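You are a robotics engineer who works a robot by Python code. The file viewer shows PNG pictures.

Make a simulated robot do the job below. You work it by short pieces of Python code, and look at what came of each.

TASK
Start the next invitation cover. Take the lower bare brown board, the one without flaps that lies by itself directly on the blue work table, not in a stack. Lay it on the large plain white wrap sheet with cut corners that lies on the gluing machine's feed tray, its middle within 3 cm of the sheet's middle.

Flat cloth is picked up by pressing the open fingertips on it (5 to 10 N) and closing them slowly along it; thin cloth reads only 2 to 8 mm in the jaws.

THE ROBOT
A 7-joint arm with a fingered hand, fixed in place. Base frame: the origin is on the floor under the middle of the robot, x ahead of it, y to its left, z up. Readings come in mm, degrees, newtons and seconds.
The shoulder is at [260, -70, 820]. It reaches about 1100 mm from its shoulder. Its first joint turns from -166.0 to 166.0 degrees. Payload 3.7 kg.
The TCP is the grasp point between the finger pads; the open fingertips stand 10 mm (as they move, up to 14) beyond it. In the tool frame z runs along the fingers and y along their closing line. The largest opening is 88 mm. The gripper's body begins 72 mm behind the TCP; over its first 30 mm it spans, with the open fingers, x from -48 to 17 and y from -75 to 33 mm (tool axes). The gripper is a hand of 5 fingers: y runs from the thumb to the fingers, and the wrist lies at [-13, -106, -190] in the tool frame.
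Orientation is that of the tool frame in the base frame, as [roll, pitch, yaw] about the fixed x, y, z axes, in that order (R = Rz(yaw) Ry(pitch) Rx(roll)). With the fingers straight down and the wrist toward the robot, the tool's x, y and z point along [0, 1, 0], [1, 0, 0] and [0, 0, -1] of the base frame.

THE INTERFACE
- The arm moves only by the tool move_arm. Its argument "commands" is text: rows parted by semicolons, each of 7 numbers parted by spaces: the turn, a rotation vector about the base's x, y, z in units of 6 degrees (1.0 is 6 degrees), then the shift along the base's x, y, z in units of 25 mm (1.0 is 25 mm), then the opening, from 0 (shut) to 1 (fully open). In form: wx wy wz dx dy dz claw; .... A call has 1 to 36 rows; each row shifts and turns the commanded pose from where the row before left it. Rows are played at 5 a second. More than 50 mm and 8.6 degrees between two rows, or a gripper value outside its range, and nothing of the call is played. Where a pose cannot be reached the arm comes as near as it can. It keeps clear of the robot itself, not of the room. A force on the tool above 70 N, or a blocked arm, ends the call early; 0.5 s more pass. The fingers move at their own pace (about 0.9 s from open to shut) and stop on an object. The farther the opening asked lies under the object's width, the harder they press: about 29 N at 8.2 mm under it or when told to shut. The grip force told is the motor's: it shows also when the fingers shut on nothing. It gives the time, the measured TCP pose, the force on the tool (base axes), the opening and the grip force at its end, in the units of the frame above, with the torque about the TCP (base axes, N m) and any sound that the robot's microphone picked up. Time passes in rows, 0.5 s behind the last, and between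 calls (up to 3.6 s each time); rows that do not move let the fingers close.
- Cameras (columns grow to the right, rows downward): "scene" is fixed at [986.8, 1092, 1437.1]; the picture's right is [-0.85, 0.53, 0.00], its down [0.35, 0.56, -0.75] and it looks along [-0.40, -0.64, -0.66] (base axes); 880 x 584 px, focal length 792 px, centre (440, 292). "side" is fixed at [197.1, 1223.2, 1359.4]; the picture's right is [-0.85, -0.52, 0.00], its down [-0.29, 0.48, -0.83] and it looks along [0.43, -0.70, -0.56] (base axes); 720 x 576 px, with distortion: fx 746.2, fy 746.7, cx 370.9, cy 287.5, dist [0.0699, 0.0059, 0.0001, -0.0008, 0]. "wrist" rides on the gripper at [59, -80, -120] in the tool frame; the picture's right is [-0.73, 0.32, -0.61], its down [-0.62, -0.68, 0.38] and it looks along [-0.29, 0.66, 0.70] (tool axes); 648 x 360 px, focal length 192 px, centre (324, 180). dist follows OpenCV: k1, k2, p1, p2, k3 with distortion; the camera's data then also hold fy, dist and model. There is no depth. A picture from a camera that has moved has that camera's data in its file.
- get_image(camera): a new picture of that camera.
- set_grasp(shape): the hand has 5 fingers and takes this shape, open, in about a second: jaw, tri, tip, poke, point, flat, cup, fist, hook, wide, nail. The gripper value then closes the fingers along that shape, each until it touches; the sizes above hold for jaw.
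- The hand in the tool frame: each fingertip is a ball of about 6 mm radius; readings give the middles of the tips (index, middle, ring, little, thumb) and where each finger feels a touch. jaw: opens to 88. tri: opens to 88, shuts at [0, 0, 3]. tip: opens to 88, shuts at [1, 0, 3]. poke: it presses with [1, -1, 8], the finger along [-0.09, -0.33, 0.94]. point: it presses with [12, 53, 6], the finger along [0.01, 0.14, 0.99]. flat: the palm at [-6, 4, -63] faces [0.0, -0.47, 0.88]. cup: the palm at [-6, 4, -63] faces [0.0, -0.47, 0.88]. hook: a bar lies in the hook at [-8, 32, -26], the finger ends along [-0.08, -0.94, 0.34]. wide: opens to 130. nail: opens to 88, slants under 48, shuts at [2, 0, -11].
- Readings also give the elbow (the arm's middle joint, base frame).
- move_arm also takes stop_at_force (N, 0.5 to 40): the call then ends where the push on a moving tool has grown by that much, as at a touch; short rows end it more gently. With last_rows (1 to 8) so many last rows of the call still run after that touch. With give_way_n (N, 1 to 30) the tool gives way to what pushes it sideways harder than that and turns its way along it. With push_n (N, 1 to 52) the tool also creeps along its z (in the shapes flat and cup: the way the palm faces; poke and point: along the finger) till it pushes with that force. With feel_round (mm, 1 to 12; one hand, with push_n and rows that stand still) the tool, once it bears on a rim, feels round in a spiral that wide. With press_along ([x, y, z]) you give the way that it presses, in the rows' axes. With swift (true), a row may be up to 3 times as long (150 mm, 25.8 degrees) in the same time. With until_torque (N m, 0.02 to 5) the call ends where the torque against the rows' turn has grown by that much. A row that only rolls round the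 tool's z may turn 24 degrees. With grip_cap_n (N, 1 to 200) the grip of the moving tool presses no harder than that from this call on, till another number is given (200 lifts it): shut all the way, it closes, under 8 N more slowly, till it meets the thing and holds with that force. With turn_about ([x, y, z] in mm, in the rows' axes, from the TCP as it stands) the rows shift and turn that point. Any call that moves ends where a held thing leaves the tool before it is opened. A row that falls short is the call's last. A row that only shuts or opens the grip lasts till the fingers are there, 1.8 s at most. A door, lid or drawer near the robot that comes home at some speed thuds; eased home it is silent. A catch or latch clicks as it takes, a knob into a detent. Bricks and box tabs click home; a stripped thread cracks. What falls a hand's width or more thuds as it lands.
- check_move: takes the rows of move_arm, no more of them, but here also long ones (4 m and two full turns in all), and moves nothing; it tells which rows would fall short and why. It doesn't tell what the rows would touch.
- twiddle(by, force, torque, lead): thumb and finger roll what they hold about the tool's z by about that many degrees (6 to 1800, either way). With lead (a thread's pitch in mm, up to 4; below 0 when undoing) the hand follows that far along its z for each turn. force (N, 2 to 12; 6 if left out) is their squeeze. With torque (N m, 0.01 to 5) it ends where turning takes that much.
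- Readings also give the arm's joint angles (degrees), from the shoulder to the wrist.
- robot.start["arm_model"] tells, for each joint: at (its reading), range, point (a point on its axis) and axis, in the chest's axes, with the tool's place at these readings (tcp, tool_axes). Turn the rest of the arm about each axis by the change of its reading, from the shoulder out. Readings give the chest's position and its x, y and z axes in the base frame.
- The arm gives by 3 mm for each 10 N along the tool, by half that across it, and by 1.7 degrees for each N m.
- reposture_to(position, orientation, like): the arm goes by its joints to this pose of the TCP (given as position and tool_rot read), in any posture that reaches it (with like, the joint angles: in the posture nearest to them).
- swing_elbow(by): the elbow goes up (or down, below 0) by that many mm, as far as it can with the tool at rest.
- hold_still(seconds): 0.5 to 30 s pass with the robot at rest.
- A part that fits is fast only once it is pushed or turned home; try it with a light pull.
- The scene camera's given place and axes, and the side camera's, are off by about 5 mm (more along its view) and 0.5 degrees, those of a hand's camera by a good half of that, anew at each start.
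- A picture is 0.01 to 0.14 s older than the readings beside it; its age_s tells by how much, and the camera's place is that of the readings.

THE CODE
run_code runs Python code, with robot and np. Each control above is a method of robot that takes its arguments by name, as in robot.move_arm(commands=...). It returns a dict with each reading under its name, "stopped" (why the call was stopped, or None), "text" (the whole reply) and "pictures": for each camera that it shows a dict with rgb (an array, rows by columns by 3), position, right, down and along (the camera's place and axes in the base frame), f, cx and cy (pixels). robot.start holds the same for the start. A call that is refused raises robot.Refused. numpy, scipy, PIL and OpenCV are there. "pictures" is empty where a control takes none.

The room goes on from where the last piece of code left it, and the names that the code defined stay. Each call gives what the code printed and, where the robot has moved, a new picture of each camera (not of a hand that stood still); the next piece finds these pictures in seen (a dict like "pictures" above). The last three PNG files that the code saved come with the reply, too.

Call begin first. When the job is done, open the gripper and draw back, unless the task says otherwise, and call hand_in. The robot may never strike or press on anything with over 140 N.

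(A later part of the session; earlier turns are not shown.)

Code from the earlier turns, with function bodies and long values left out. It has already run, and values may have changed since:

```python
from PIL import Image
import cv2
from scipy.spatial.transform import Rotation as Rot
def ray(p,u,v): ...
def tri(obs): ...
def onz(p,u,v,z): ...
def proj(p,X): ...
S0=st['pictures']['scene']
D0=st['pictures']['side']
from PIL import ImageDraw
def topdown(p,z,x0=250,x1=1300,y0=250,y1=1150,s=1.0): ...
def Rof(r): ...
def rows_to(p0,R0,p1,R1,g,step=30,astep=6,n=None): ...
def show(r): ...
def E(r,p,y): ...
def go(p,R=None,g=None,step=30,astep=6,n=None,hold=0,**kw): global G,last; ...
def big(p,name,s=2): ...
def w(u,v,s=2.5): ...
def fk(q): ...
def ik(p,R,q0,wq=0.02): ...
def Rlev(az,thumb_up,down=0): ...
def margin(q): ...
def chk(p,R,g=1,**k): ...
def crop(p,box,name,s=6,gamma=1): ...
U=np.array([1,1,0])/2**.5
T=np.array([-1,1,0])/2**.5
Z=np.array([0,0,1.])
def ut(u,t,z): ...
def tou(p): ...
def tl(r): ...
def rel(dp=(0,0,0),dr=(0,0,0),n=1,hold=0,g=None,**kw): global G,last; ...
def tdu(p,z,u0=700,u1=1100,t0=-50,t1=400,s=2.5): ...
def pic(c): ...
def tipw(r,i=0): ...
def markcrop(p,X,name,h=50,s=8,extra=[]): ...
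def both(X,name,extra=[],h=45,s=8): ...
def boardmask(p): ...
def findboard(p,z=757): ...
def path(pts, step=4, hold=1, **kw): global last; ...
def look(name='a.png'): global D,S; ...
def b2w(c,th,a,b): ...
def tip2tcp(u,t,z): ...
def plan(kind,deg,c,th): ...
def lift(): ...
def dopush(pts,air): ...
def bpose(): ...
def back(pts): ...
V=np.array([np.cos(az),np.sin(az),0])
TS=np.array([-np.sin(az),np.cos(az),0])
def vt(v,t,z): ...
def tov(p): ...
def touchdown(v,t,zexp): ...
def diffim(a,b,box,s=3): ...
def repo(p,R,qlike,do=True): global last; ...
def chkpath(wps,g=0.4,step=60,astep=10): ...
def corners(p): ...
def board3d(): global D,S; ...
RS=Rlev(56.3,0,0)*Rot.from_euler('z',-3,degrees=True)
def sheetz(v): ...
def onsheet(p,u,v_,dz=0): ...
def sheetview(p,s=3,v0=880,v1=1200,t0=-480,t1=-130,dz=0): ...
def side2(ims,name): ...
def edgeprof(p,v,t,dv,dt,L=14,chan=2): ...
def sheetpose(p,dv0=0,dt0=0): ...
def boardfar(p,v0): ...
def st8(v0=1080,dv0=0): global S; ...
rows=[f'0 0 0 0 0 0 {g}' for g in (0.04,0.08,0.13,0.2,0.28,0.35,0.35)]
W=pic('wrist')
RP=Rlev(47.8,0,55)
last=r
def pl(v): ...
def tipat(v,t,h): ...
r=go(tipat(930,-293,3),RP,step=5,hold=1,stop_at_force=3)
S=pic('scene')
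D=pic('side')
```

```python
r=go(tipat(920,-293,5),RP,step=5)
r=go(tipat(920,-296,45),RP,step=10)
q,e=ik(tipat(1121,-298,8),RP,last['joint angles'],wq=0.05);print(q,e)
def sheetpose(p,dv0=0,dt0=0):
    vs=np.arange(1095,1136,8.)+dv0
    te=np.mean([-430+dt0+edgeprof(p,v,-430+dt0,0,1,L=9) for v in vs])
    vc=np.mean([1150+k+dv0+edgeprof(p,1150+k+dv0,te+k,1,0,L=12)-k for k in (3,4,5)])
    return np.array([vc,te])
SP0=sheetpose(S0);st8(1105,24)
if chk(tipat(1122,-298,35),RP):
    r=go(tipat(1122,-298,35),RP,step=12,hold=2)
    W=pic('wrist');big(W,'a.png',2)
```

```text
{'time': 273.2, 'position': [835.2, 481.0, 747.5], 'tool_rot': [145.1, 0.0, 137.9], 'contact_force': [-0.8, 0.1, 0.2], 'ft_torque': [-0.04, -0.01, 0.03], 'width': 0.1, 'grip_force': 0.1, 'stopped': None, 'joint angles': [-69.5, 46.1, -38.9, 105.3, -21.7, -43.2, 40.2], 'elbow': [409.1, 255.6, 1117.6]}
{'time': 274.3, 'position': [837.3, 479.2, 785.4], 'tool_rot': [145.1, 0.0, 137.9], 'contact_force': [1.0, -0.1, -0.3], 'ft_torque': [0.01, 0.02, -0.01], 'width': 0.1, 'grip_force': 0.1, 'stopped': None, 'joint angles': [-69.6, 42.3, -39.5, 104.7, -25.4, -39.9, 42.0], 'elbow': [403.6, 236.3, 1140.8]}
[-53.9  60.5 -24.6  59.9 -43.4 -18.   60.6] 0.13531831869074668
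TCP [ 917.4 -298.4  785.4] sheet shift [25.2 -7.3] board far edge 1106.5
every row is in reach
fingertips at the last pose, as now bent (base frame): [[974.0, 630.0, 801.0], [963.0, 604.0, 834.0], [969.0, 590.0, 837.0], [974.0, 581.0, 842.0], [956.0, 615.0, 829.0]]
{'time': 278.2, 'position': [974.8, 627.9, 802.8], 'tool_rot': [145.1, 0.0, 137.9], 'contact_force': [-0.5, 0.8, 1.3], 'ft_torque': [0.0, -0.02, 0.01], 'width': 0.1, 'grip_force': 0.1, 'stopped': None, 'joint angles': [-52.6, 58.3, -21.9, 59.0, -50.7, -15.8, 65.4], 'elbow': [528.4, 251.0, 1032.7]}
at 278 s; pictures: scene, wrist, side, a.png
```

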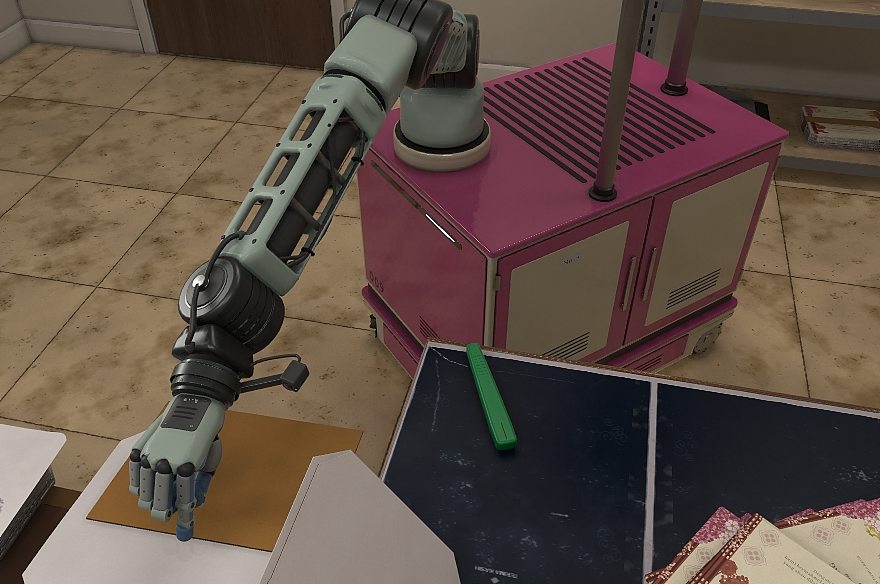

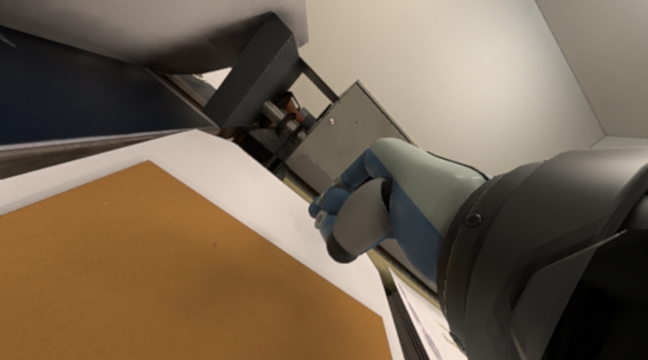

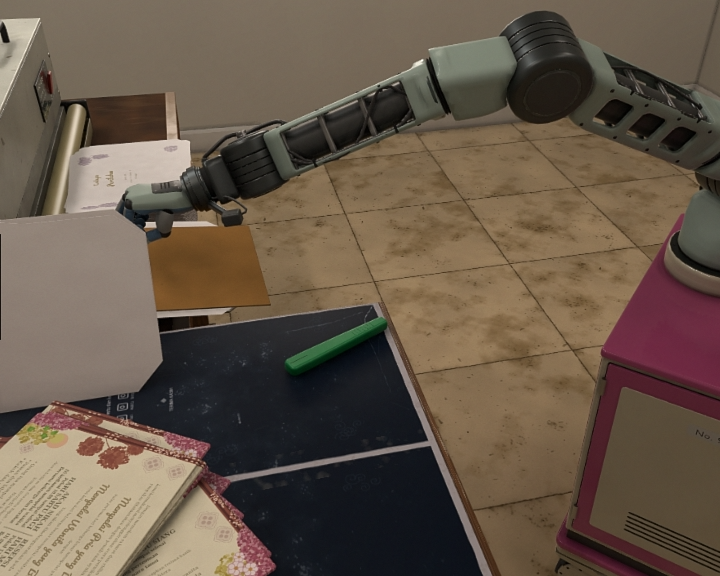

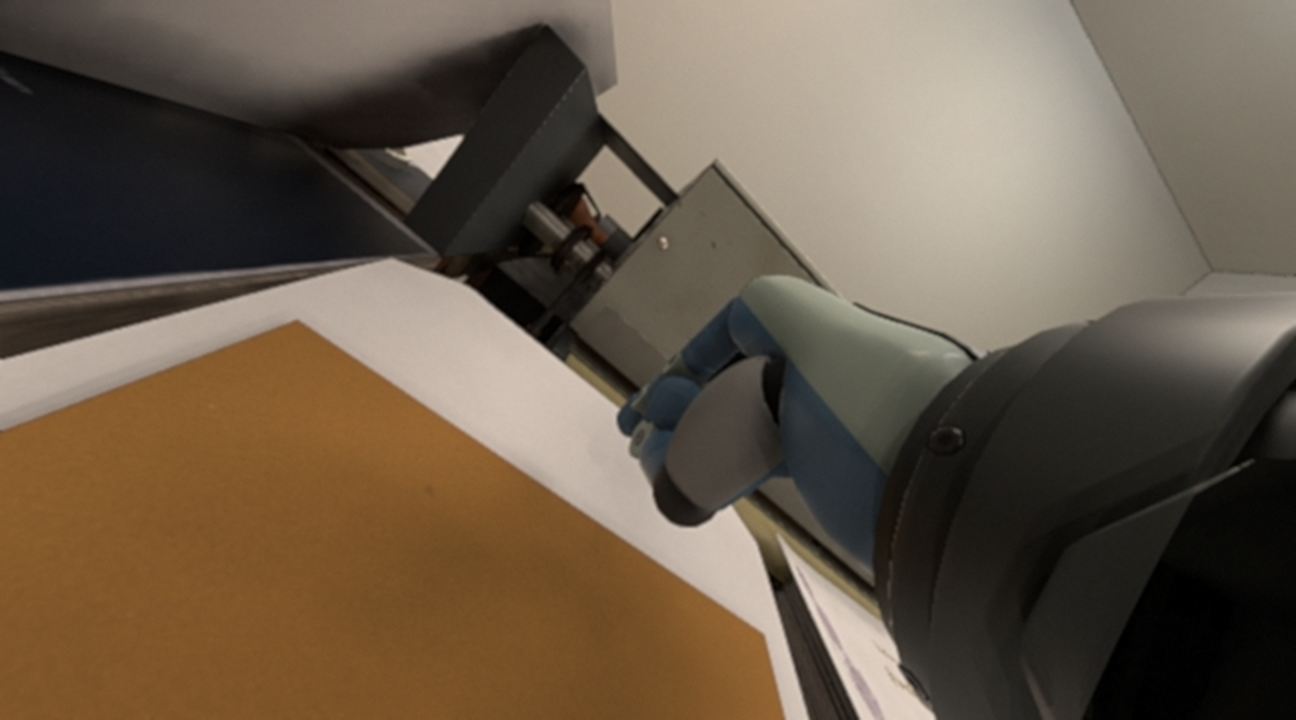

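```python
r=go(tipat(1120,-296,14),RP,step=7,hold=2)
r=go(tipat(1120,-296,2),RP,step=1,stop_at_force=1.5);tl(r);tp=tov(tipw(last));print(tp,tp[2]-pl(tp[0]))
r=rel(dp=-27*(V+0.126*Z)+3*TS,n=7,hold=1,push_n=1.2,press_along=[0,0,-1]);tp=tov(tipw(last));print(tp,tp[2]-pl(tp[0]))
r=rel(dp=30*Z+3*V,n=4)
r=go(tipat(880,-300,60),RP,step=15,hold=1)
st8(1088,6)
S=pic('scene');D=pic('side');side2([sheetview(S,2.2,dz=2),sheetview(D,2.2,dz=2)],'a.png')
```

```text
{'time': 279.6, 'position': [972.2, 628.4, 782.2], 'tool_rot': [144.8, 0.0, 137.4], 'contact_force': [-0.1, 0.2, -0.2], 'ft_torque': [0.04, 0.04, 0.03], 'width': 0.1, 'grip_force': 0.1, 'stopped': None, 'joint angles': [-54.9, 59.9, -26.1, 60.7, -42.4, -18.2, 60.8], 'elbow': [515.4, 265.6, 1023.7]}
{'time': 282.3, 'position': [971.6, 625.8, 771.6], 'tool_rot': [144.8, -0.1, 137.9], 'contact_force': [-0.6, -0.3, 0.7], 'ft_torque': [-0.01, -0.01, 0.0], 'width': 0.1, 'grip_force': 0.1, 'stopped': "stopped in row 11: the force on the tool changed by as much as was asked; the commanded pose now lies on the row's line, as far along as the tool got", 'joint angles': [-54.9, 60.4, -26.3, 61.2, -41.5, -19.4, 59.9], 'elbow': [516.0, 267.5, 1017.0]}
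   fingertips: [[2.2, 1.3, 3.1], [-8.0, -2.6, -39.6], [-21.2, -6.1, -46.6], [-30.7, -7.1, -52.0], [5.7, -3.9, -33.9]]
   joints allow a turn about the tool's z of: [90.0, -70.0]
   stopped in row 11: the force on the tool changed by as much as was asked; the commanded pose now lies on the row's line, as far along as the tool got
[1119.1 -297.2  769.8] 5.0313931453829355
{'time': 284.4, 'position': [950.0, 607.2, 768.4], 'tool_rot': [144.7, -0.1, 137.9], 'contact_force': [-0.2, 0.0, 2.4], 'ft_torque': [0.01, -0.01, -0.03], 'width': 0.1, 'grip_force': 0.1, 'stopped': None, 'joint angles': [-58.3, 57.8, -30.0, 69.3, -34.8, -23.7, 55.0], 'elbow': [495.4, 270.3, 1040.5]}
   fingertips: [[2.2, 1.3, 3.1], [-8.0, -2.6, -39.6], [-21.2, -6.1, -46.6], [-30.7, -7.1, -52.0], [5.7, -3.9, -33.9]]
   joints allow a turn about the tool's z of: [100.0, -80.0]
[1090.8 -293.7  766.6] 5.400281372222707
{'time': 285.7, 'position': [952.7, 609.9, 797.0], 'tool_rot': [144.8, 0.0, 137.9], 'contact_force': [0.3, -0.3, 0.0], 'ft_torque': [-0.01, 0.01, -0.01], 'width': 0.1, 'grip_force': 0.1, 'stopped': None, 'joint angles': [-56.6, 55.6, -27.1, 67.9, -39.7, -20.8, 57.1], 'elbow': [498.2, 256.6, 1053.3]}
   fingertips: [[1.8, -1.3, 2.4], [-8.0, -2.6, -39.6], [-21.2, -6.1, -46.6], [-30.7, -7.1, -52.0], [5.7, -3.9, -33.9]]
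   joints allow a turn about the tool's z of: [100.0, -80.0]
{'time': 289.1, 'position': [811.9, 447.4, 798.8], 'tool_rot': [145.1, -0.1, 137.8], 'contact_force': [0.4, -0.4, -0.1], 'ft_torque': [0.0, -0.02, 0.01], 'width': 0.1, 'grip_force': 0.1, 'stopped': None, 'joint angles': [-71.3, 38.0, -40.9, 111.3, -25.6, -42.0, 39.7], 'elbow': [385.9, 217.8, 1167.5]}
TCP [ 876.8 -300.9  798.8] sheet shift [ 4.5 -5.7] board far edge 1084.3
at 289 s; pictures: scene, wrist, side, a.png
```

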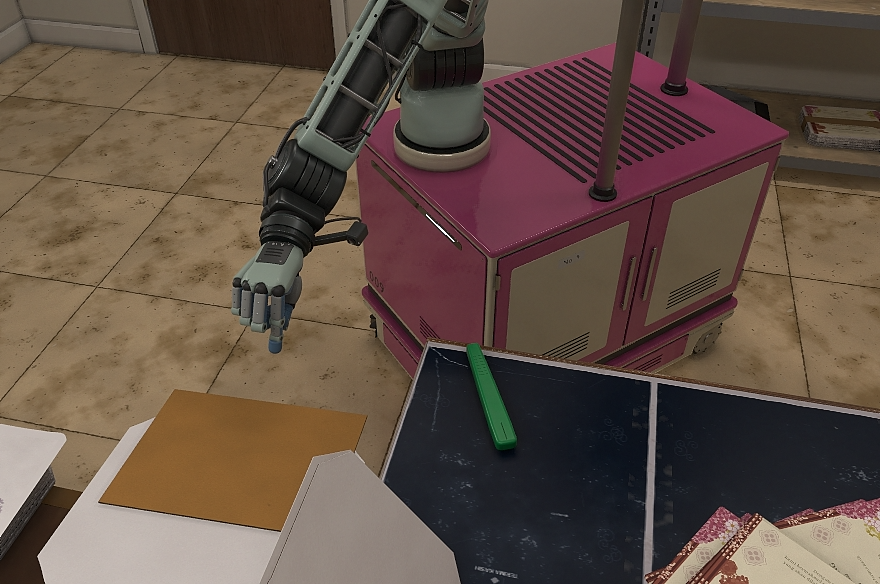

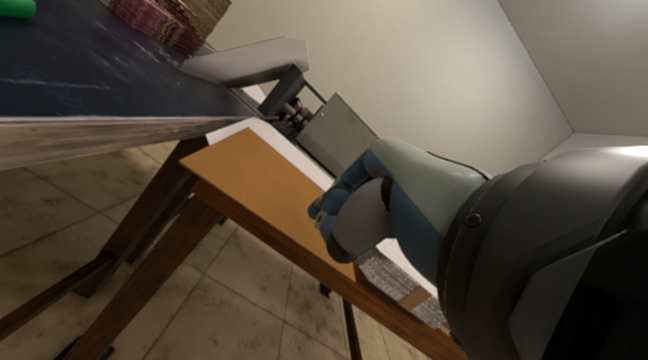

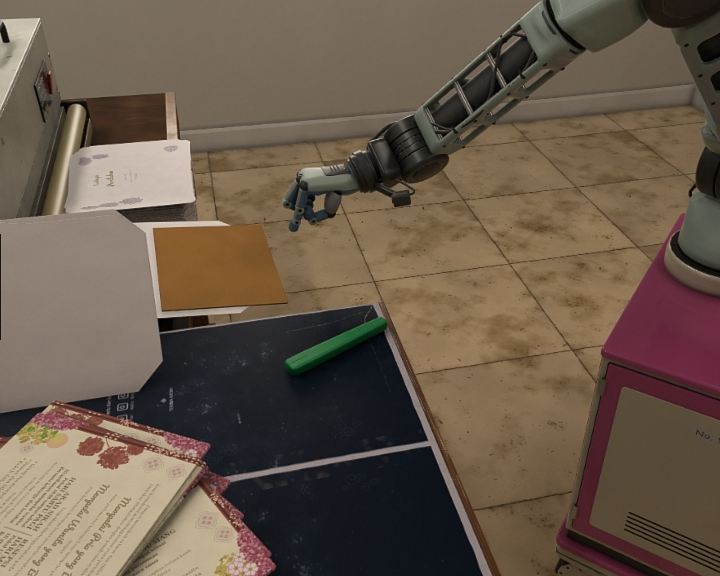

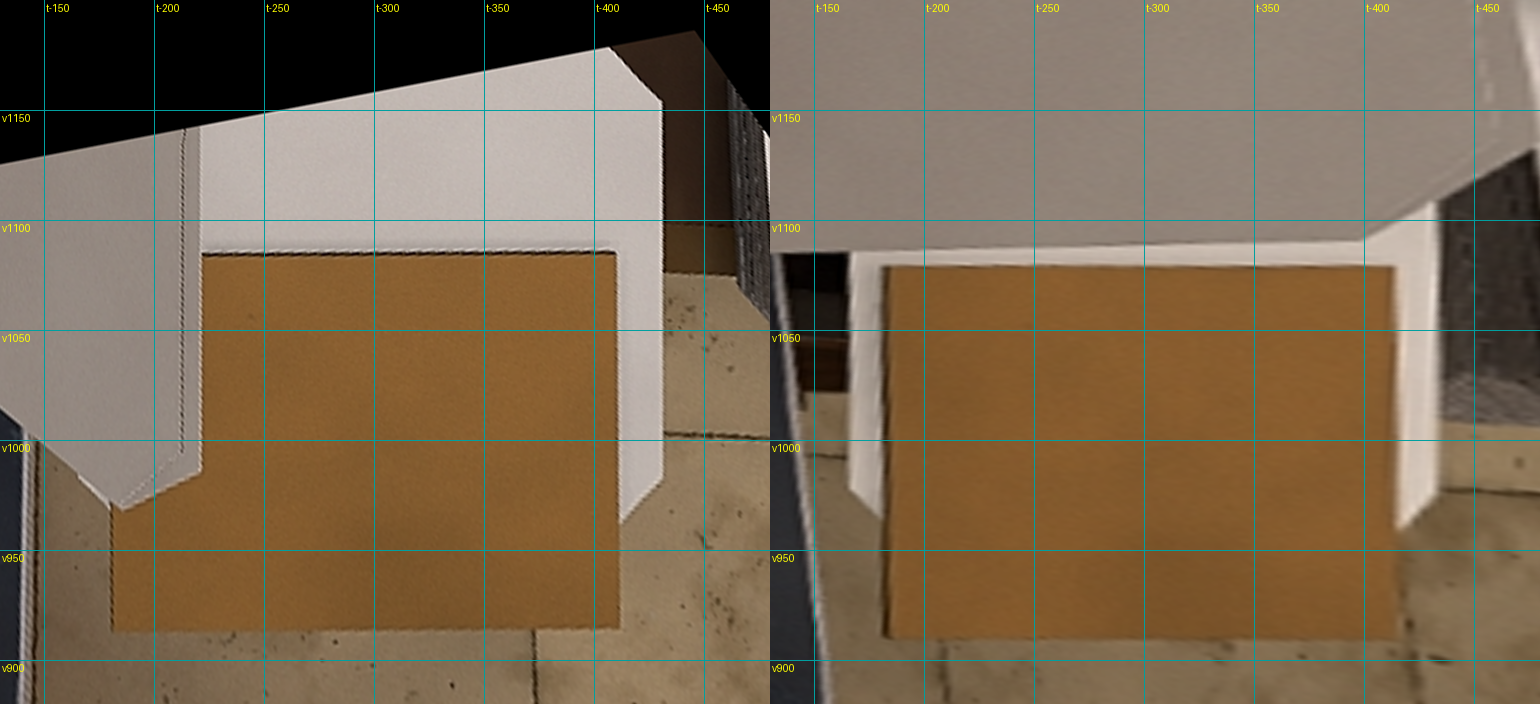

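```python
r=go(vt(850,-301,810),RP,step=10)
r=robot.set_grasp(shape='jaw');last=r
r=go(vt(870,-301,810),Rlev(47.8,0,20),g=0.08,step=10,astep=3,hold=4);tl(r)
S=pic('scene');D=pic('side');W=pic('wrist')
def profile(p,xoff=0,s=7,corr=np.zeros(3)):
    R=Rof(last).as_matrix();P0=np.array(last['position'])
    zs=np.arange(25,-130,-1/s);ys=np.arange(50,-90,-1/s);ZZ,YY=np.meshgrid(zs,ys)
    P=P0+corr+xoff*R[:,0]+YY.reshape(-1,1)*R[:,1]+ZZ.reshape(-1,1)*R[:,2]
    uv=proj(p,P).astype(np.float32)-0.5
    im=cv2.remap(p['rgb'],uv[:,0].reshape(ZZ.shape),uv[:,1].reshape(ZZ.shape),cv2.INTER_CUBIC)
    im=Image.fromarray(((im/255.)**0.7*255).astype(np.uint8));d=ImageDraw.Draw(im)
    for z in range(20,-130,-20): d.line([((25-z)*s,0),((25-z)*s,im.height)],fill=(0,200,200));d.text(((25-z)*s+2,2),'z%d'%z,fill=(255,0,0))
    for y in range(40,-90,-20): d.line([(0,(50-y)*s),(im.width,(50-y)*s)],fill=(0,200,200));d.text((2,(50-y)*s+2),'y%d'%y,fill=(255,0,0))
    return im
profile(D,corr=-3*U+1*T+5*Z).save('a.png');profile(W).save('b.png')
```

```text
{'time': 290.1, 'position': [793.5, 426.4, 808.3], 'tool_rot': [145.2, 0.0, 137.8], 'contact_force': [-0.1, -0.1, 0.1], 'ft_torque': [0.02, 0.01, 0.01], 'width': 0.1, 'grip_force': 0.0, 'stopped': None, 'joint angles': [-72.4, 34.5, -41.7, 115.6, -25.7, -42.7, 37.8], 'elbow': [377.4, 201.1, 1187.5]}
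{'time': 294.4, 'position': [807.7, 441.6, 809.1], 'tool_rot': [109.9, 0.0, 137.6], 'contact_force': [-0.1, 0.5, 0.0], 'ft_torque': [-0.01, -0.01, -0.02], 'width': 7.9, 'grip_force': 0.1, 'stopped': None, 'joint angles': [-70.4, 49.2, -39.0, 116.0, 3.8, -85.4, 28.3], 'elbow': [408.5, 273.9, 1100.8]}
   mean force: [0.09, 0.03, -0.06]
   fingertips: [[4.7, 9.4, 3.1], [-9.5, 10.0, 2.5], [-23.3, 9.6, -0.4], [-35.9, 12.4, -10.1], [0.3, -10.2, 1.7]]
   joints allow a turn about the tool's z of: [360.0, -240.0]
at 294 s; pictures: scene, wrist, side, a.png, b.png
```

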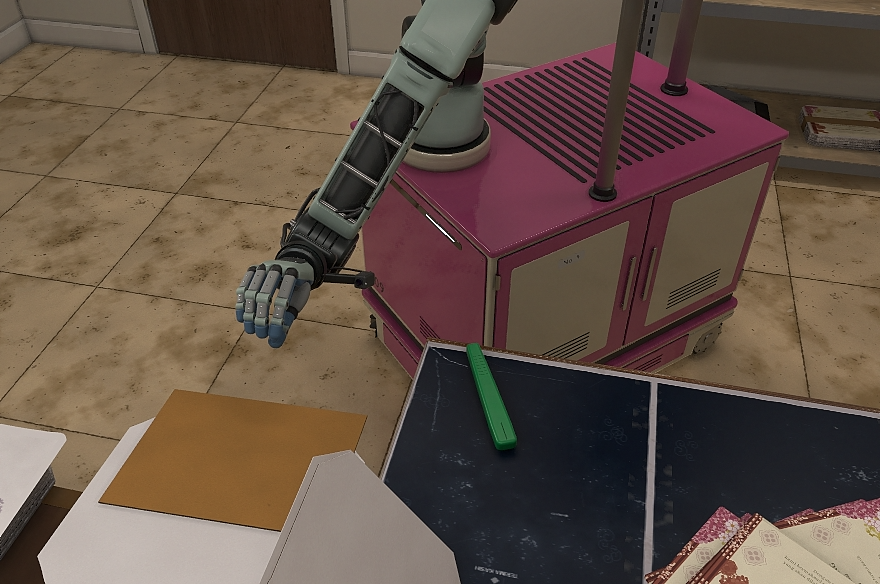

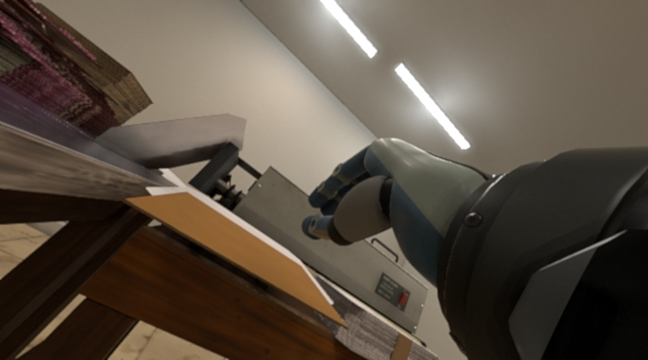

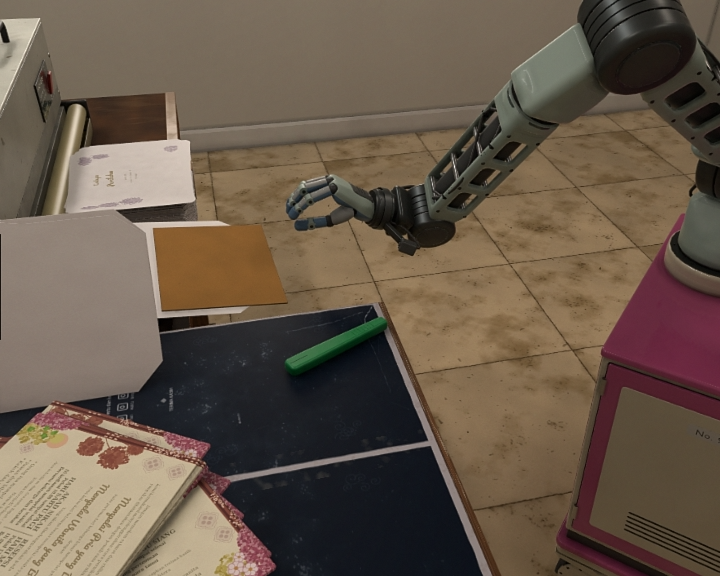

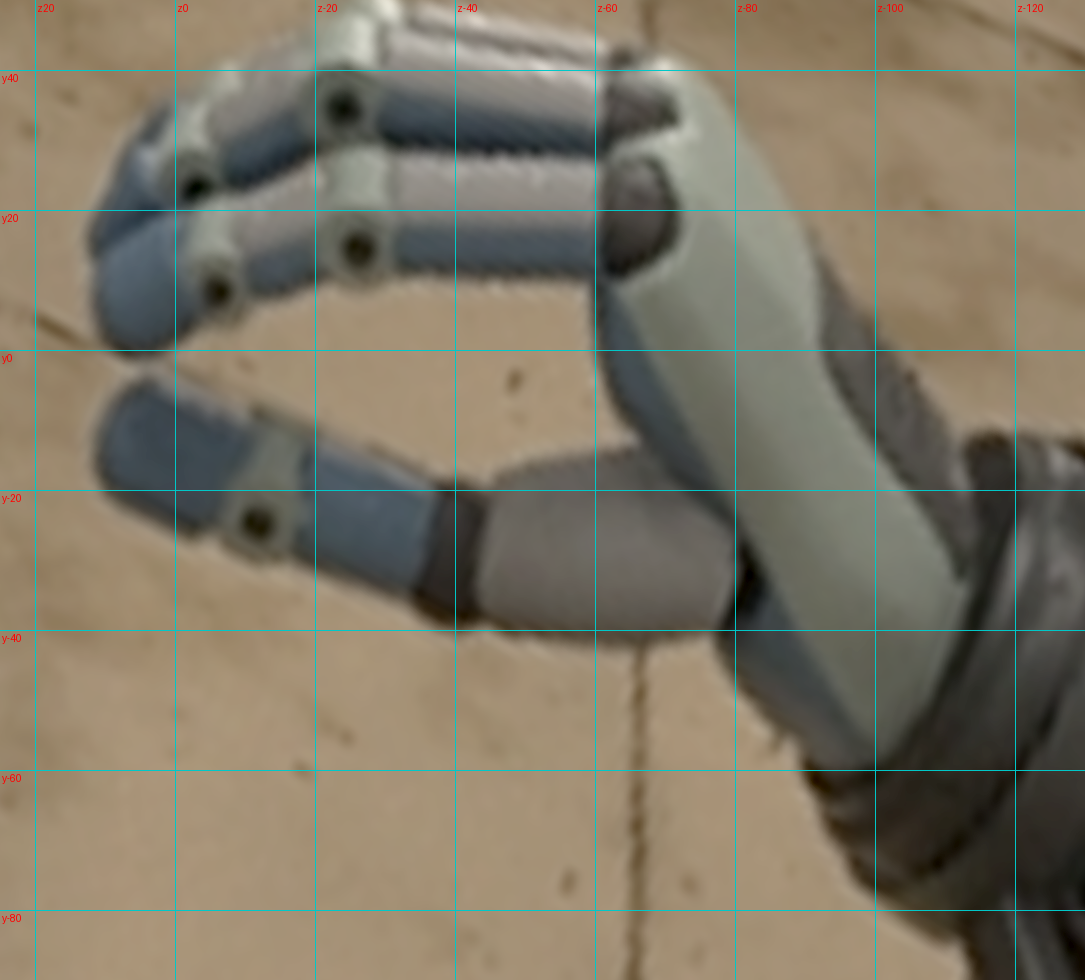

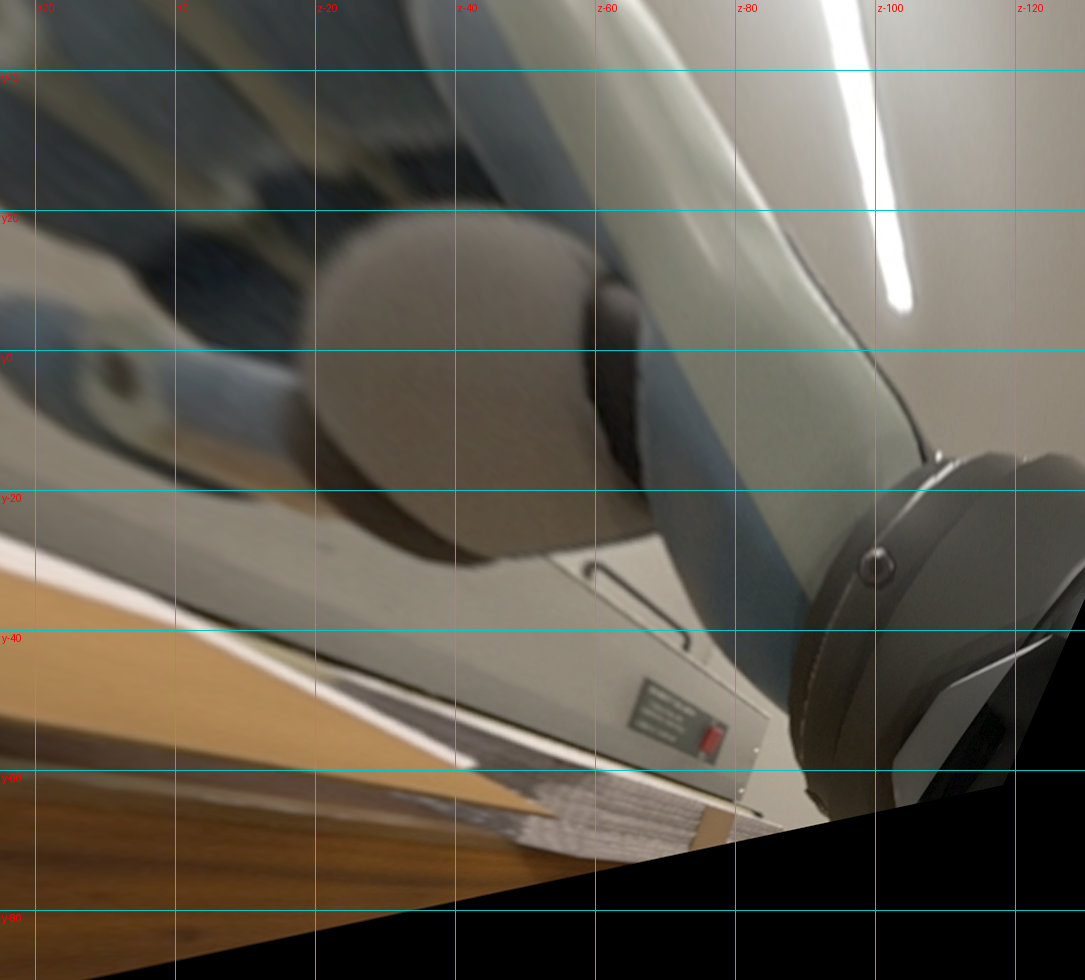

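```python
RS=Rlev(49,0,2)*Rot.from_euler('z',-3,degrees=True)
r=go(vt(880,-299,790),Rlev(49,0,6),g=0.35,step=10,astep=3)
r=go(vt(885,-299,742),RS,step=8,astep=3,hold=2)
r=go(vt(933,-298.5,742.5),RS,step=5,hold=2,stop_at_force=3);tl(r);print(tov(last['position']))
st8(1084,5);W=pic('wrist');crop(W,(120,70,480,360),'a.png',4,0.7)
```

```text
{'time': 295.8, 'position': [814.2, 452.8, 790.2], 'tool_rot': [96.4, -0.2, 139.1], 'contact_force': [0.1, 0.1, -0.8], 'ft_torque': [0.02, -0.02, 0.04], 'width': 31.5, 'grip_force': 0.1, 'stopped': None, 'joint angles': [-67.3, 57.7, -35.2, 110.1, 12.9, -100.5, 29.2], 'elbow': [442.2, 299.2, 1039.9]}
{'time': 297.7, 'position': [814.8, 454.6, 742.5], 'tool_rot': [91.7, 3.1, 138.8], 'contact_force': [-0.6, 0.3, 0.4], 'ft_torque': [-0.01, -0.04, 0.02], 'width': 31.5, 'grip_force': 0.0, 'stopped': None, 'joint angles': [-65.2, 65.0, -33.0, 105.6, 16.5, -107.9, 26.8], 'elbow': [463.8, 319.0, 984.7]}
{'time': 300.3, 'position': [848.8, 492.0, 741.4], 'tool_rot': [91.7, 3.0, 139.4], 'contact_force': [-0.3, -0.8, 0.2], 'ft_torque': [0.0, -0.03, 0.0], 'width': 31.5, 'grip_force': 0.1, 'stopped': None, 'joint angles': [-64.0, 67.3, -33.3, 96.9, 16.1, -101.8, 26.0], 'elbow': [476.6, 319.8, 968.8]}
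   mean force: [-0.05, 0.16, 0.11]
   fingertips: [[5.4, 20.8, 2.6], [-8.5, 21.8, 3.4], [-23.4, 21.5, 0.8], [-36.1, 23.0, -9.2], [0.4, -21.8, 2.4]]
   joints allow a turn about the tool's z of: [310.0, -180.0]
[ 934.6 -298.3  741.4]
TCP [ 934.6 -298.3  741.4] sheet shift [ 4.5 -5.8] board far edge 1084.3
at 300 s; pictures: scene, wrist, side, a.png
```

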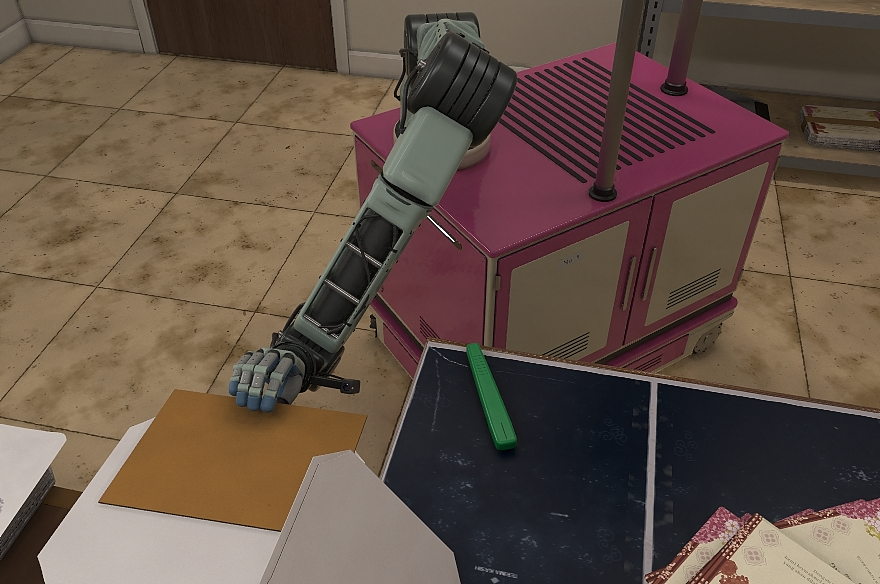

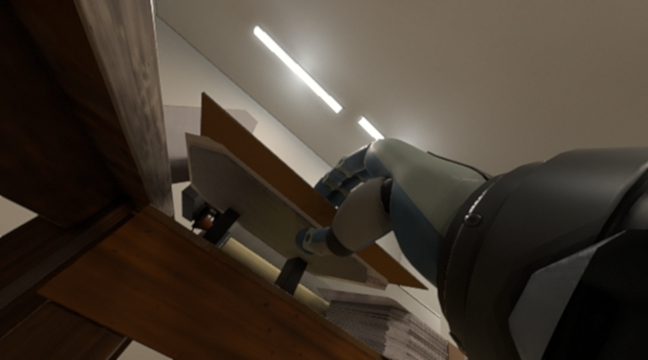

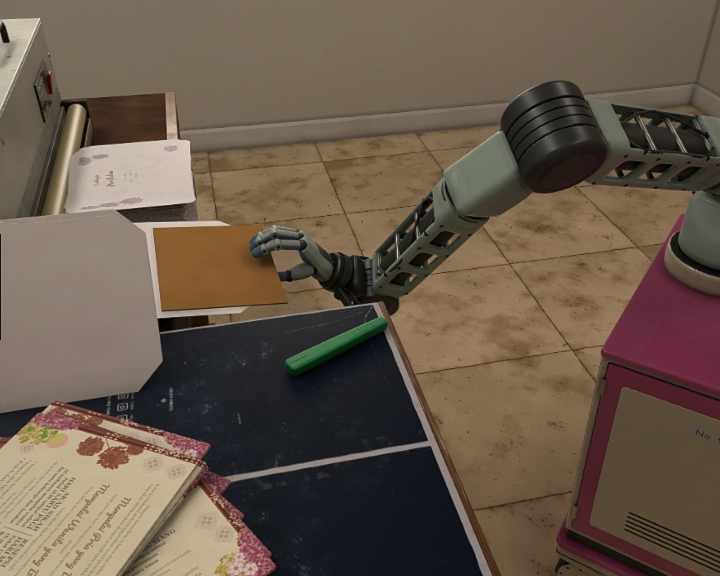

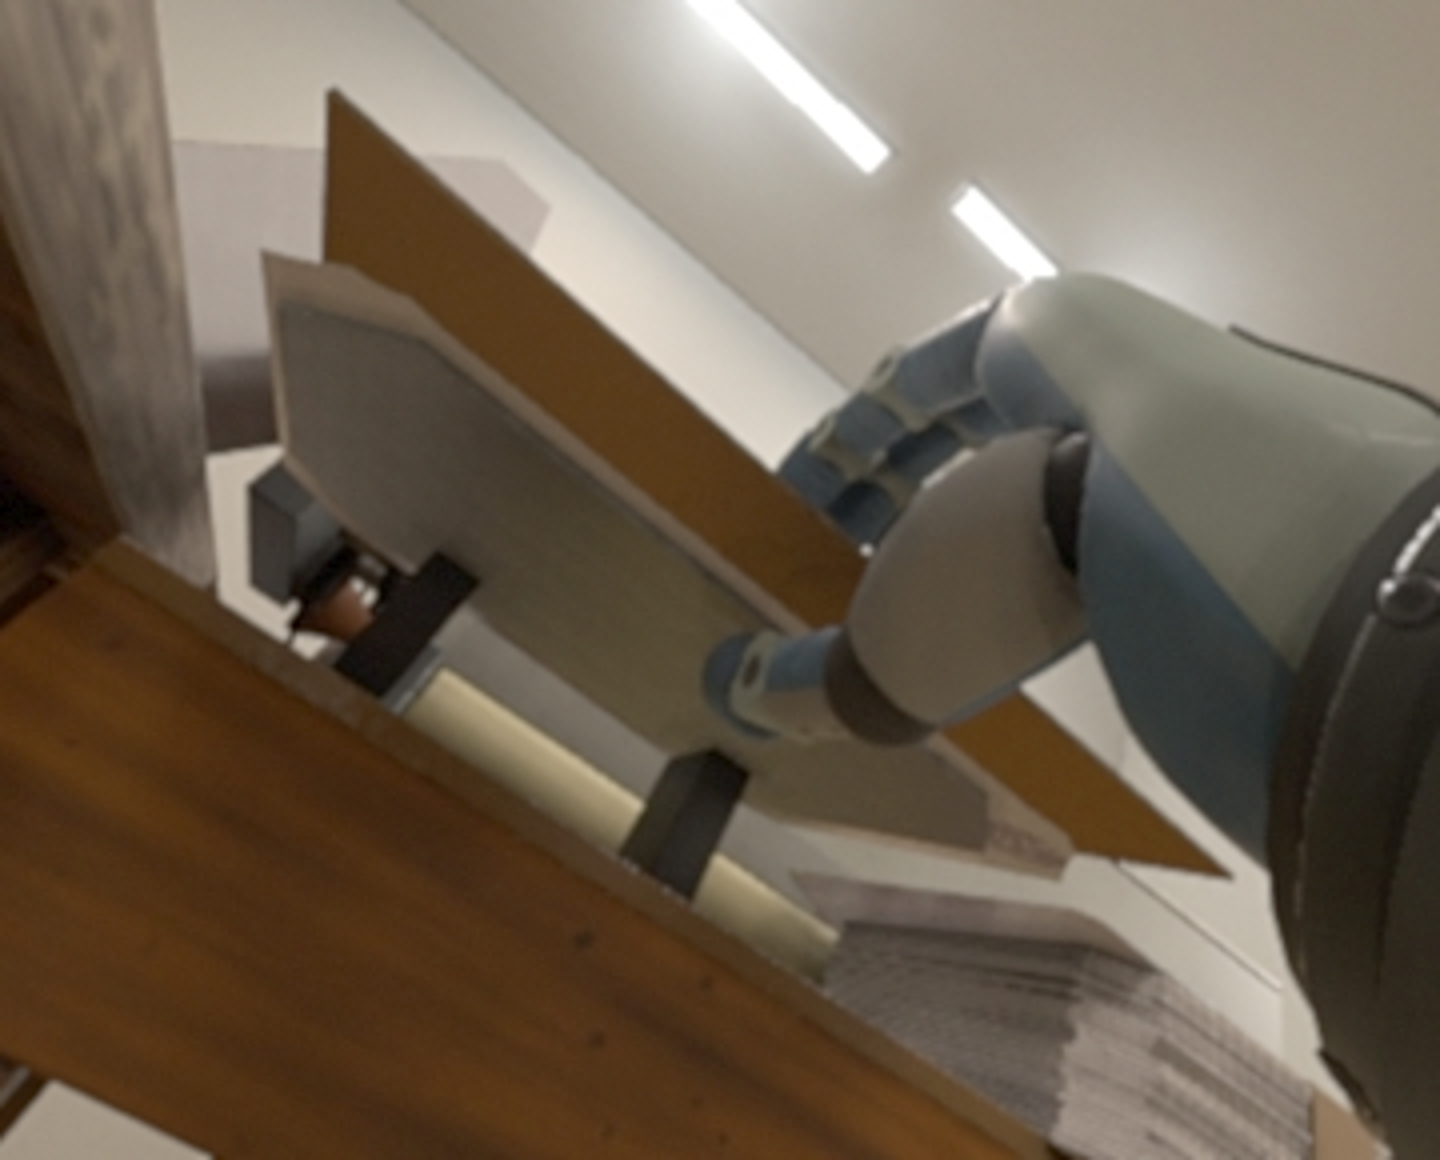

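```python
r=go(vt(931.5,-298.5,743),RS,step=2,hold=2);print(tov(last['position']))
rows=[f'0 0 0 0 0 0 {g}' for g in (0.25,0.17,0.10,0.05,0,0,0,0)]
r=robot.move_arm(commands=';'.join(rows));last=r;G=0;show(r);tl(r);st8(1084,5)
if r['width']>1 and 'touch' in r['text']:
    for v,z in [(930.5,765),(934,795),(942,820),(950,850)]:
        r=go(vt(v,-298.5,z),RS,step=5)
        if r['stopped']:break
    r=robot.hold_still(seconds=1);last=r;tl(r)
    B=board3d();print([tov(b) for b in B]);print(sheetpose(S,5)-SP0)
```

```text
{'time': 301.2, 'position': [844.8, 488.3, 742.0], 'tool_rot': [92.3, 3.1, 139.0], 'contact_force': [-0.1, 0.4, 0.6], 'ft_torque': [0.03, -0.01, 0.01], 'width': 31.5, 'grip_force': 0.1, 'stopped': None, 'joint angles': [-64.3, 66.7, -33.4, 98.0, 16.0, -101.8, 25.9], 'elbow': [474.6, 316.6, 971.9]}
[ 929.2 -297.8  742. ]
{'time': 303.6, 'position': [845.1, 488.2, 742.5], 'tool_rot': [92.1, 3.1, 139.0], 'contact_force': [-1.0, -0.1, -0.5], 'ft_torque': [0.03, -0.11, 0.0], 'width': 5.9, 'grip_force': 29.0, 'stopped': None, 'joint angles': [-64.2, 66.8, -33.4, 97.9, 16.0, -101.9, 25.9], 'elbow': [474.6, 316.6, 971.9]}
   mean force: [-0.05, -0.21, 0.13]
   fingertips: [[5.7, 7.7, 2.2], [-8.9, 8.7, 2.2], [-23.0, 7.2, 0.0], [-35.6, 7.0, -10.1], [1.0, -1.8, -1.2]]
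   touch: [[6.2, 5.2, 3.6], [-9.4, 4.2, 3.2], [-22.6, 2.8, 0.9], -, [1.3, 1.5, -0.6]]
   joints allow a turn about the tool's z of: [310.0, -180.0]
TCP [ 929.3 -298.1  742.5] sheet shift [ 4.4 -7.1] board far edge 1083.4
{'time': 305.0, 'position': [846.6, 488.9, 766.2], 'tool_rot': [92.2, 3.2, 139.1], 'contact_force': [-0.7, -0.3, 0.5], 'ft_torque': [0.01, -0.09, 0.01], 'width': 5.9, 'grip_force': 29.2, 'stopped': None, 'joint angles': [-64.7, 64.4, -34.0, 98.8, 14.9, -100.4, 25.8], 'elbow': [465.5, 314.6, 989.2]}
{'time': 306.4, 'position': [848.5, 491.5, 794.7], 'tool_rot': [91.9, 2.8, 138.9], 'contact_force': [-0.3, 0.6, 0.5], 'ft_torque': [-0.01, -0.03, 0.0], 'width': 5.9, 'grip_force': 29.1, 'stopped': None, 'joint angles': [-65.4, 61.9, -35.1, 99.4, 14.4, -98.8, 26.5], 'elbow': [461.4, 308.4, 1011.0]}
{'time': 308.0, 'position': [855.5, 499.4, 820.4], 'tool_rot': [92.0, 2.8, 139.0], 'contact_force': [0.0, -0.4, -0.1], 'ft_torque': [-0.01, 0.03, 0.0], 'width': 5.9, 'grip_force': 29.4, 'stopped': None, 'joint angles': [-65.5, 59.9, -35.7, 98.5, 13.1, -96.1, 26.2], 'elbow': [456.3, 305.3, 1023.0]}
{'time': 309.8, 'position': [857.2, 499.8, 851.3], 'tool_rot': [91.9, 3.1, 139.1], 'contact_force': [0.8, 0.2, 0.0], 'ft_torque': [0.01, 0.03, 0.0], 'width': 6.2, 'grip_force': 28.5, 'stopped': None, 'joint angles': [-66.3, 57.6, -37.3, 98.5, 12.0, -93.7, 26.3], 'elbow': [450.1, 297.8, 1043.1]}
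   mean force: [0.04, -0.11, -0.38]
   fingertips: [[4.7, 9.3, 2.8], [-10.3, 7.6, 1.8], [-22.2, 5.1, 0.5], [-36.0, 7.5, -10.5], [1.4, 1.2, -1.8]]
   touch: [[6.4, 6.6, 2.8], [-8.5, 4.9, -0.6], [-21.7, 1.0, -0.3], [-34.5, 2.6, -12.6], [0.2, 2.9, 0.6]]
[ 938.6 -368.3  842.3] [0.3, 0.3] tool [-113.3  -16.2  -28. ]
[ 953.8 -138.4  870.7] [0.1, 0.1] tool [113.2  25.5   1. ]
[1081.6 -120.7  897. ] [12.3, 12.3] tool [121.   56.5 128.8]
[1099.3 -161.3  794.6] [4.2, 4.2] tool [ 84.9 -47.4 147.2]
[1093.6 -365.8  775.1] [2.6, 2.6] tool [-117.4  -78.5  128.9]
[array([ 919.5, -413.7,  842.3]), array([ 945.9, -184.9,  870.7]), array([1074.4, -173.4,  897. ]), array([1090.1, -214.8,  794.6]), array([1074.4, -418.8,  775.1])]
[ 14.1 -10.6]
at 311 s; pictures: scene, wrist, side
```

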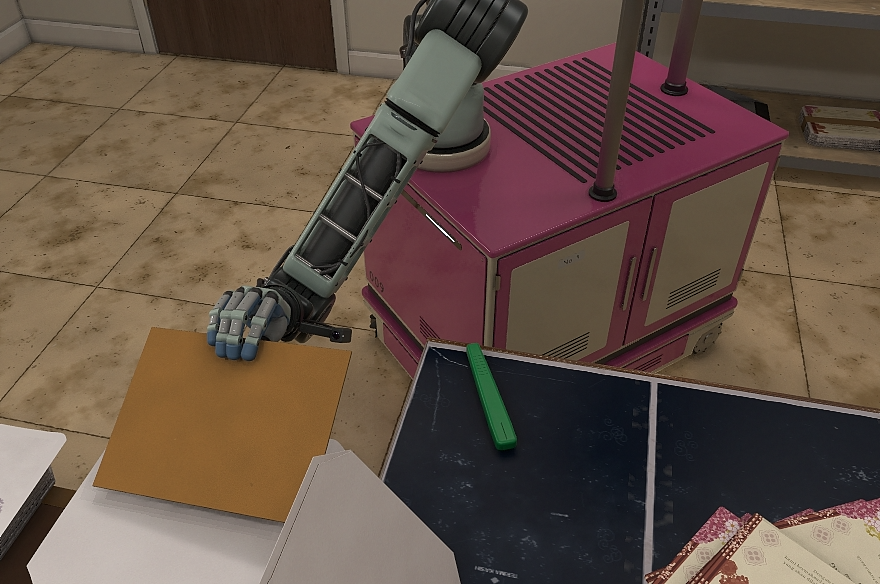

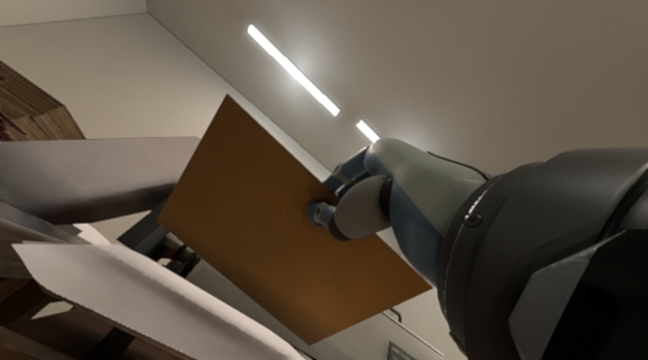

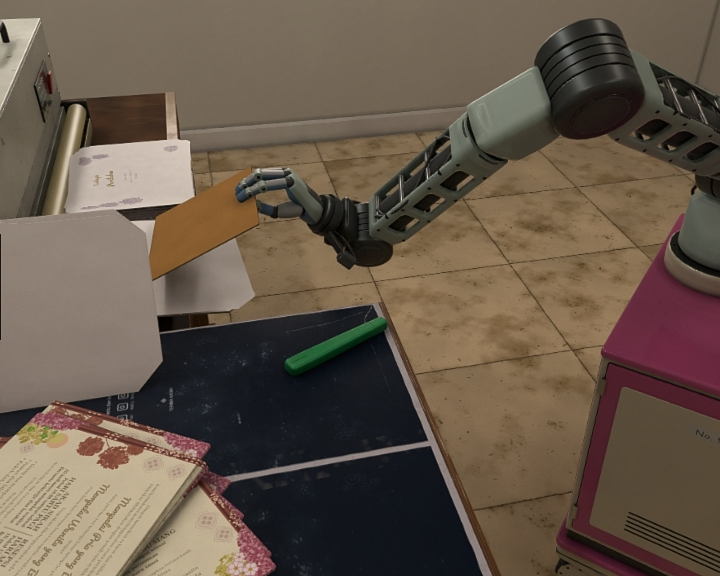

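```python
S=pic('scene');D=pic('side');side2([sheetview(S,2.2),sheetview(D,2.2),],'a.png');side2([sheetview(S0,2.2),sheetview(D0,2.2),],'b.png')
```

```text
at 311 s; pictures: a.png, b.png
```

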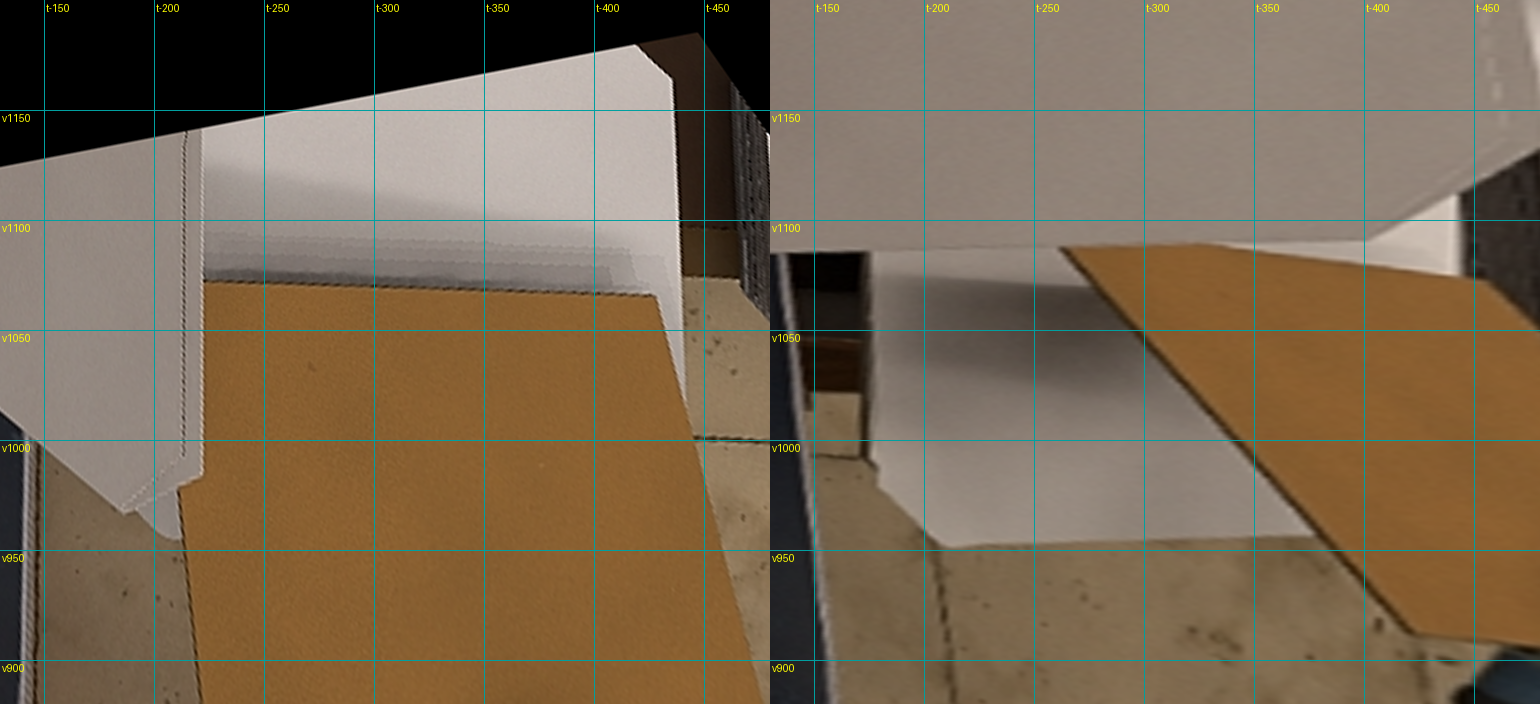

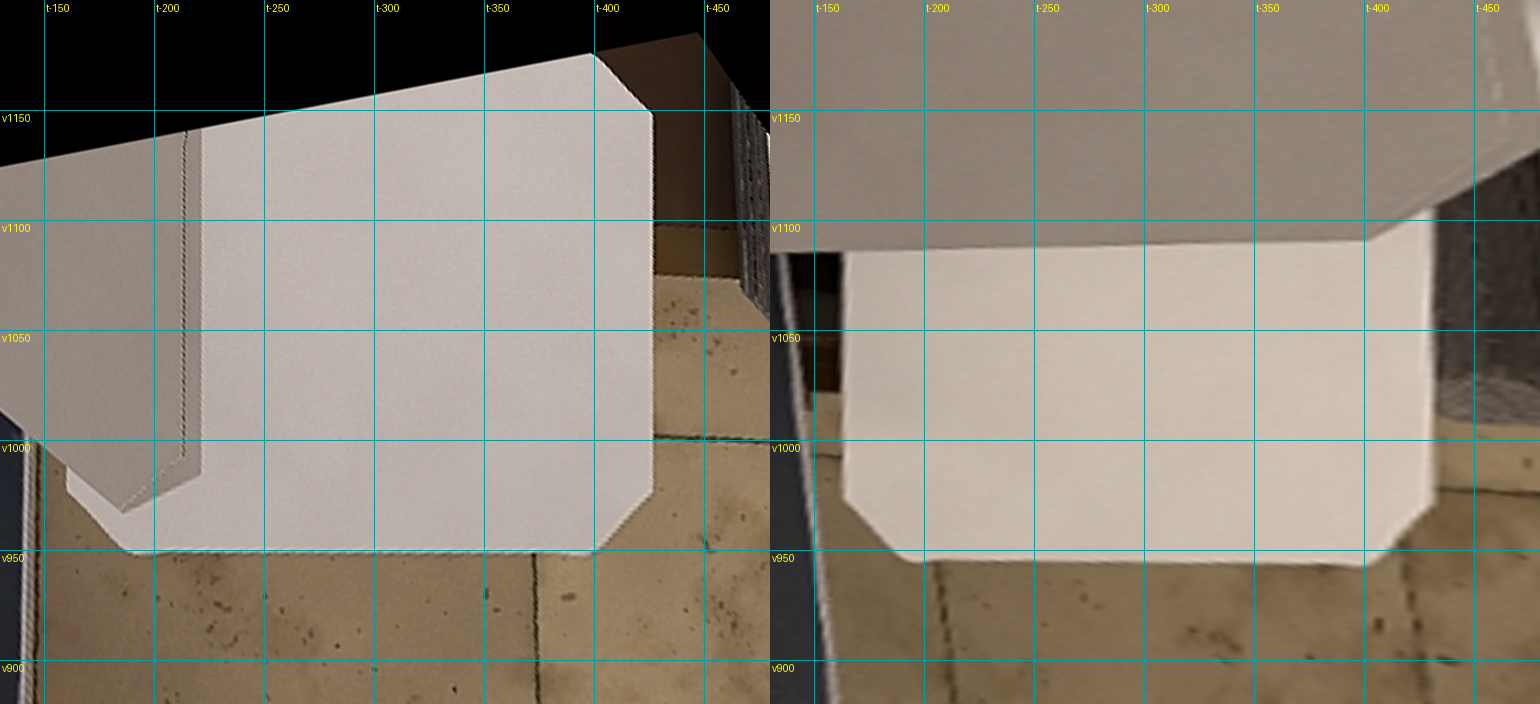

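```python
NR,NL,FR=np.array([-113.3,-16.2,-28]),np.array([113.2,25.5,1.]),np.array([-117.4,-78.5,128.9])
ex=(NL-NR)/np.linalg.norm(NL-NR);ez=FR-NR;ez-=ex*(ez@ex);ez/=np.linalg.norm(ez);nb=np.cross(ez,ex)
mid=(NL+NR)/2
BC=np.array([mid-115*ex,mid+115*ex,mid+115*ex+170*ez,mid-115*ex+170*ez]) # NR NL FL FR
nf=np.array([-0.045,1,0]);nf/=np.linalg.norm(nf);ax=np.cross(nb,nf);print('hinge',ax/np.linalg.norm(ax),np.degrees(np.arcsin(np.linalg.norm(ax))));ax/=np.linalg.norm(ax)
piv=np.array([0,3,0.])
def bcorners(P,R,phi): return np.array([tov(P+R.apply(piv+Rot.from_rotvec(ax*np.radians(phi)).apply(c-piv))) for c in BC])
def Rh(az_,pitch,roll): return Rlev(az_,0,pitch)*Rot.from_euler('z',roll,degrees=True)
from scipy.optimize import brentq,fsolve
a_=np.radians(2.3);cen=np.array([1076,-311.]);farmid=cen+84.5*np.array([np.cos(a_),np.sin(a_)])
def solve(z,pitch):
    def f(x):
        v,t,az_,roll,phi=x;c=bcorners(vt(v,t,z),Rh(az_,pitch,roll),phi)
        m=(c[2]+c[3])/2;d=c[2]-c[3]
        return [m[0]-farmid[0],m[1]-farmid[1],np.degrees(np.arctan2(-d[0],d[1]))-2.3,c[2,2]-pl(c[2,0])-1,c[3,2]-pl(c[3,0])-1]
    return fsolve(f,[1010,-312,57,-5,15])
for z,pi in [(845,0),(838,0),(825,0),(810,0),(795,4),(782,9),(772,13),(766,14)]:
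    print(z,pi,solve(z,pi))
```

```text
hinge [-0.9 -0.  -0.4] 23.274068854966643
845 0 [1023.8 -311.9   58.4  -13.2   -8. ]
838 0 [1020.1 -312.1   57.9  -12.2   -4.8]
825 0 [1014.4 -312.3   57.2  -10.4    1. ]
810 0 [1009.4 -312.5   56.5   -8.3    7.4]
795 4 [1005.7 -312.5   55.9   -4.3   18.1]
782 9 [1003.7 -312.4   55.9   -0.    28.9]
772 13 [1002.9 -312.4   56.5    3.4   37.4]
766 14 [1002.8 -312.3   56.8    4.8   41. ]
at 311 s; pictures: none, as the robot has not moved
```

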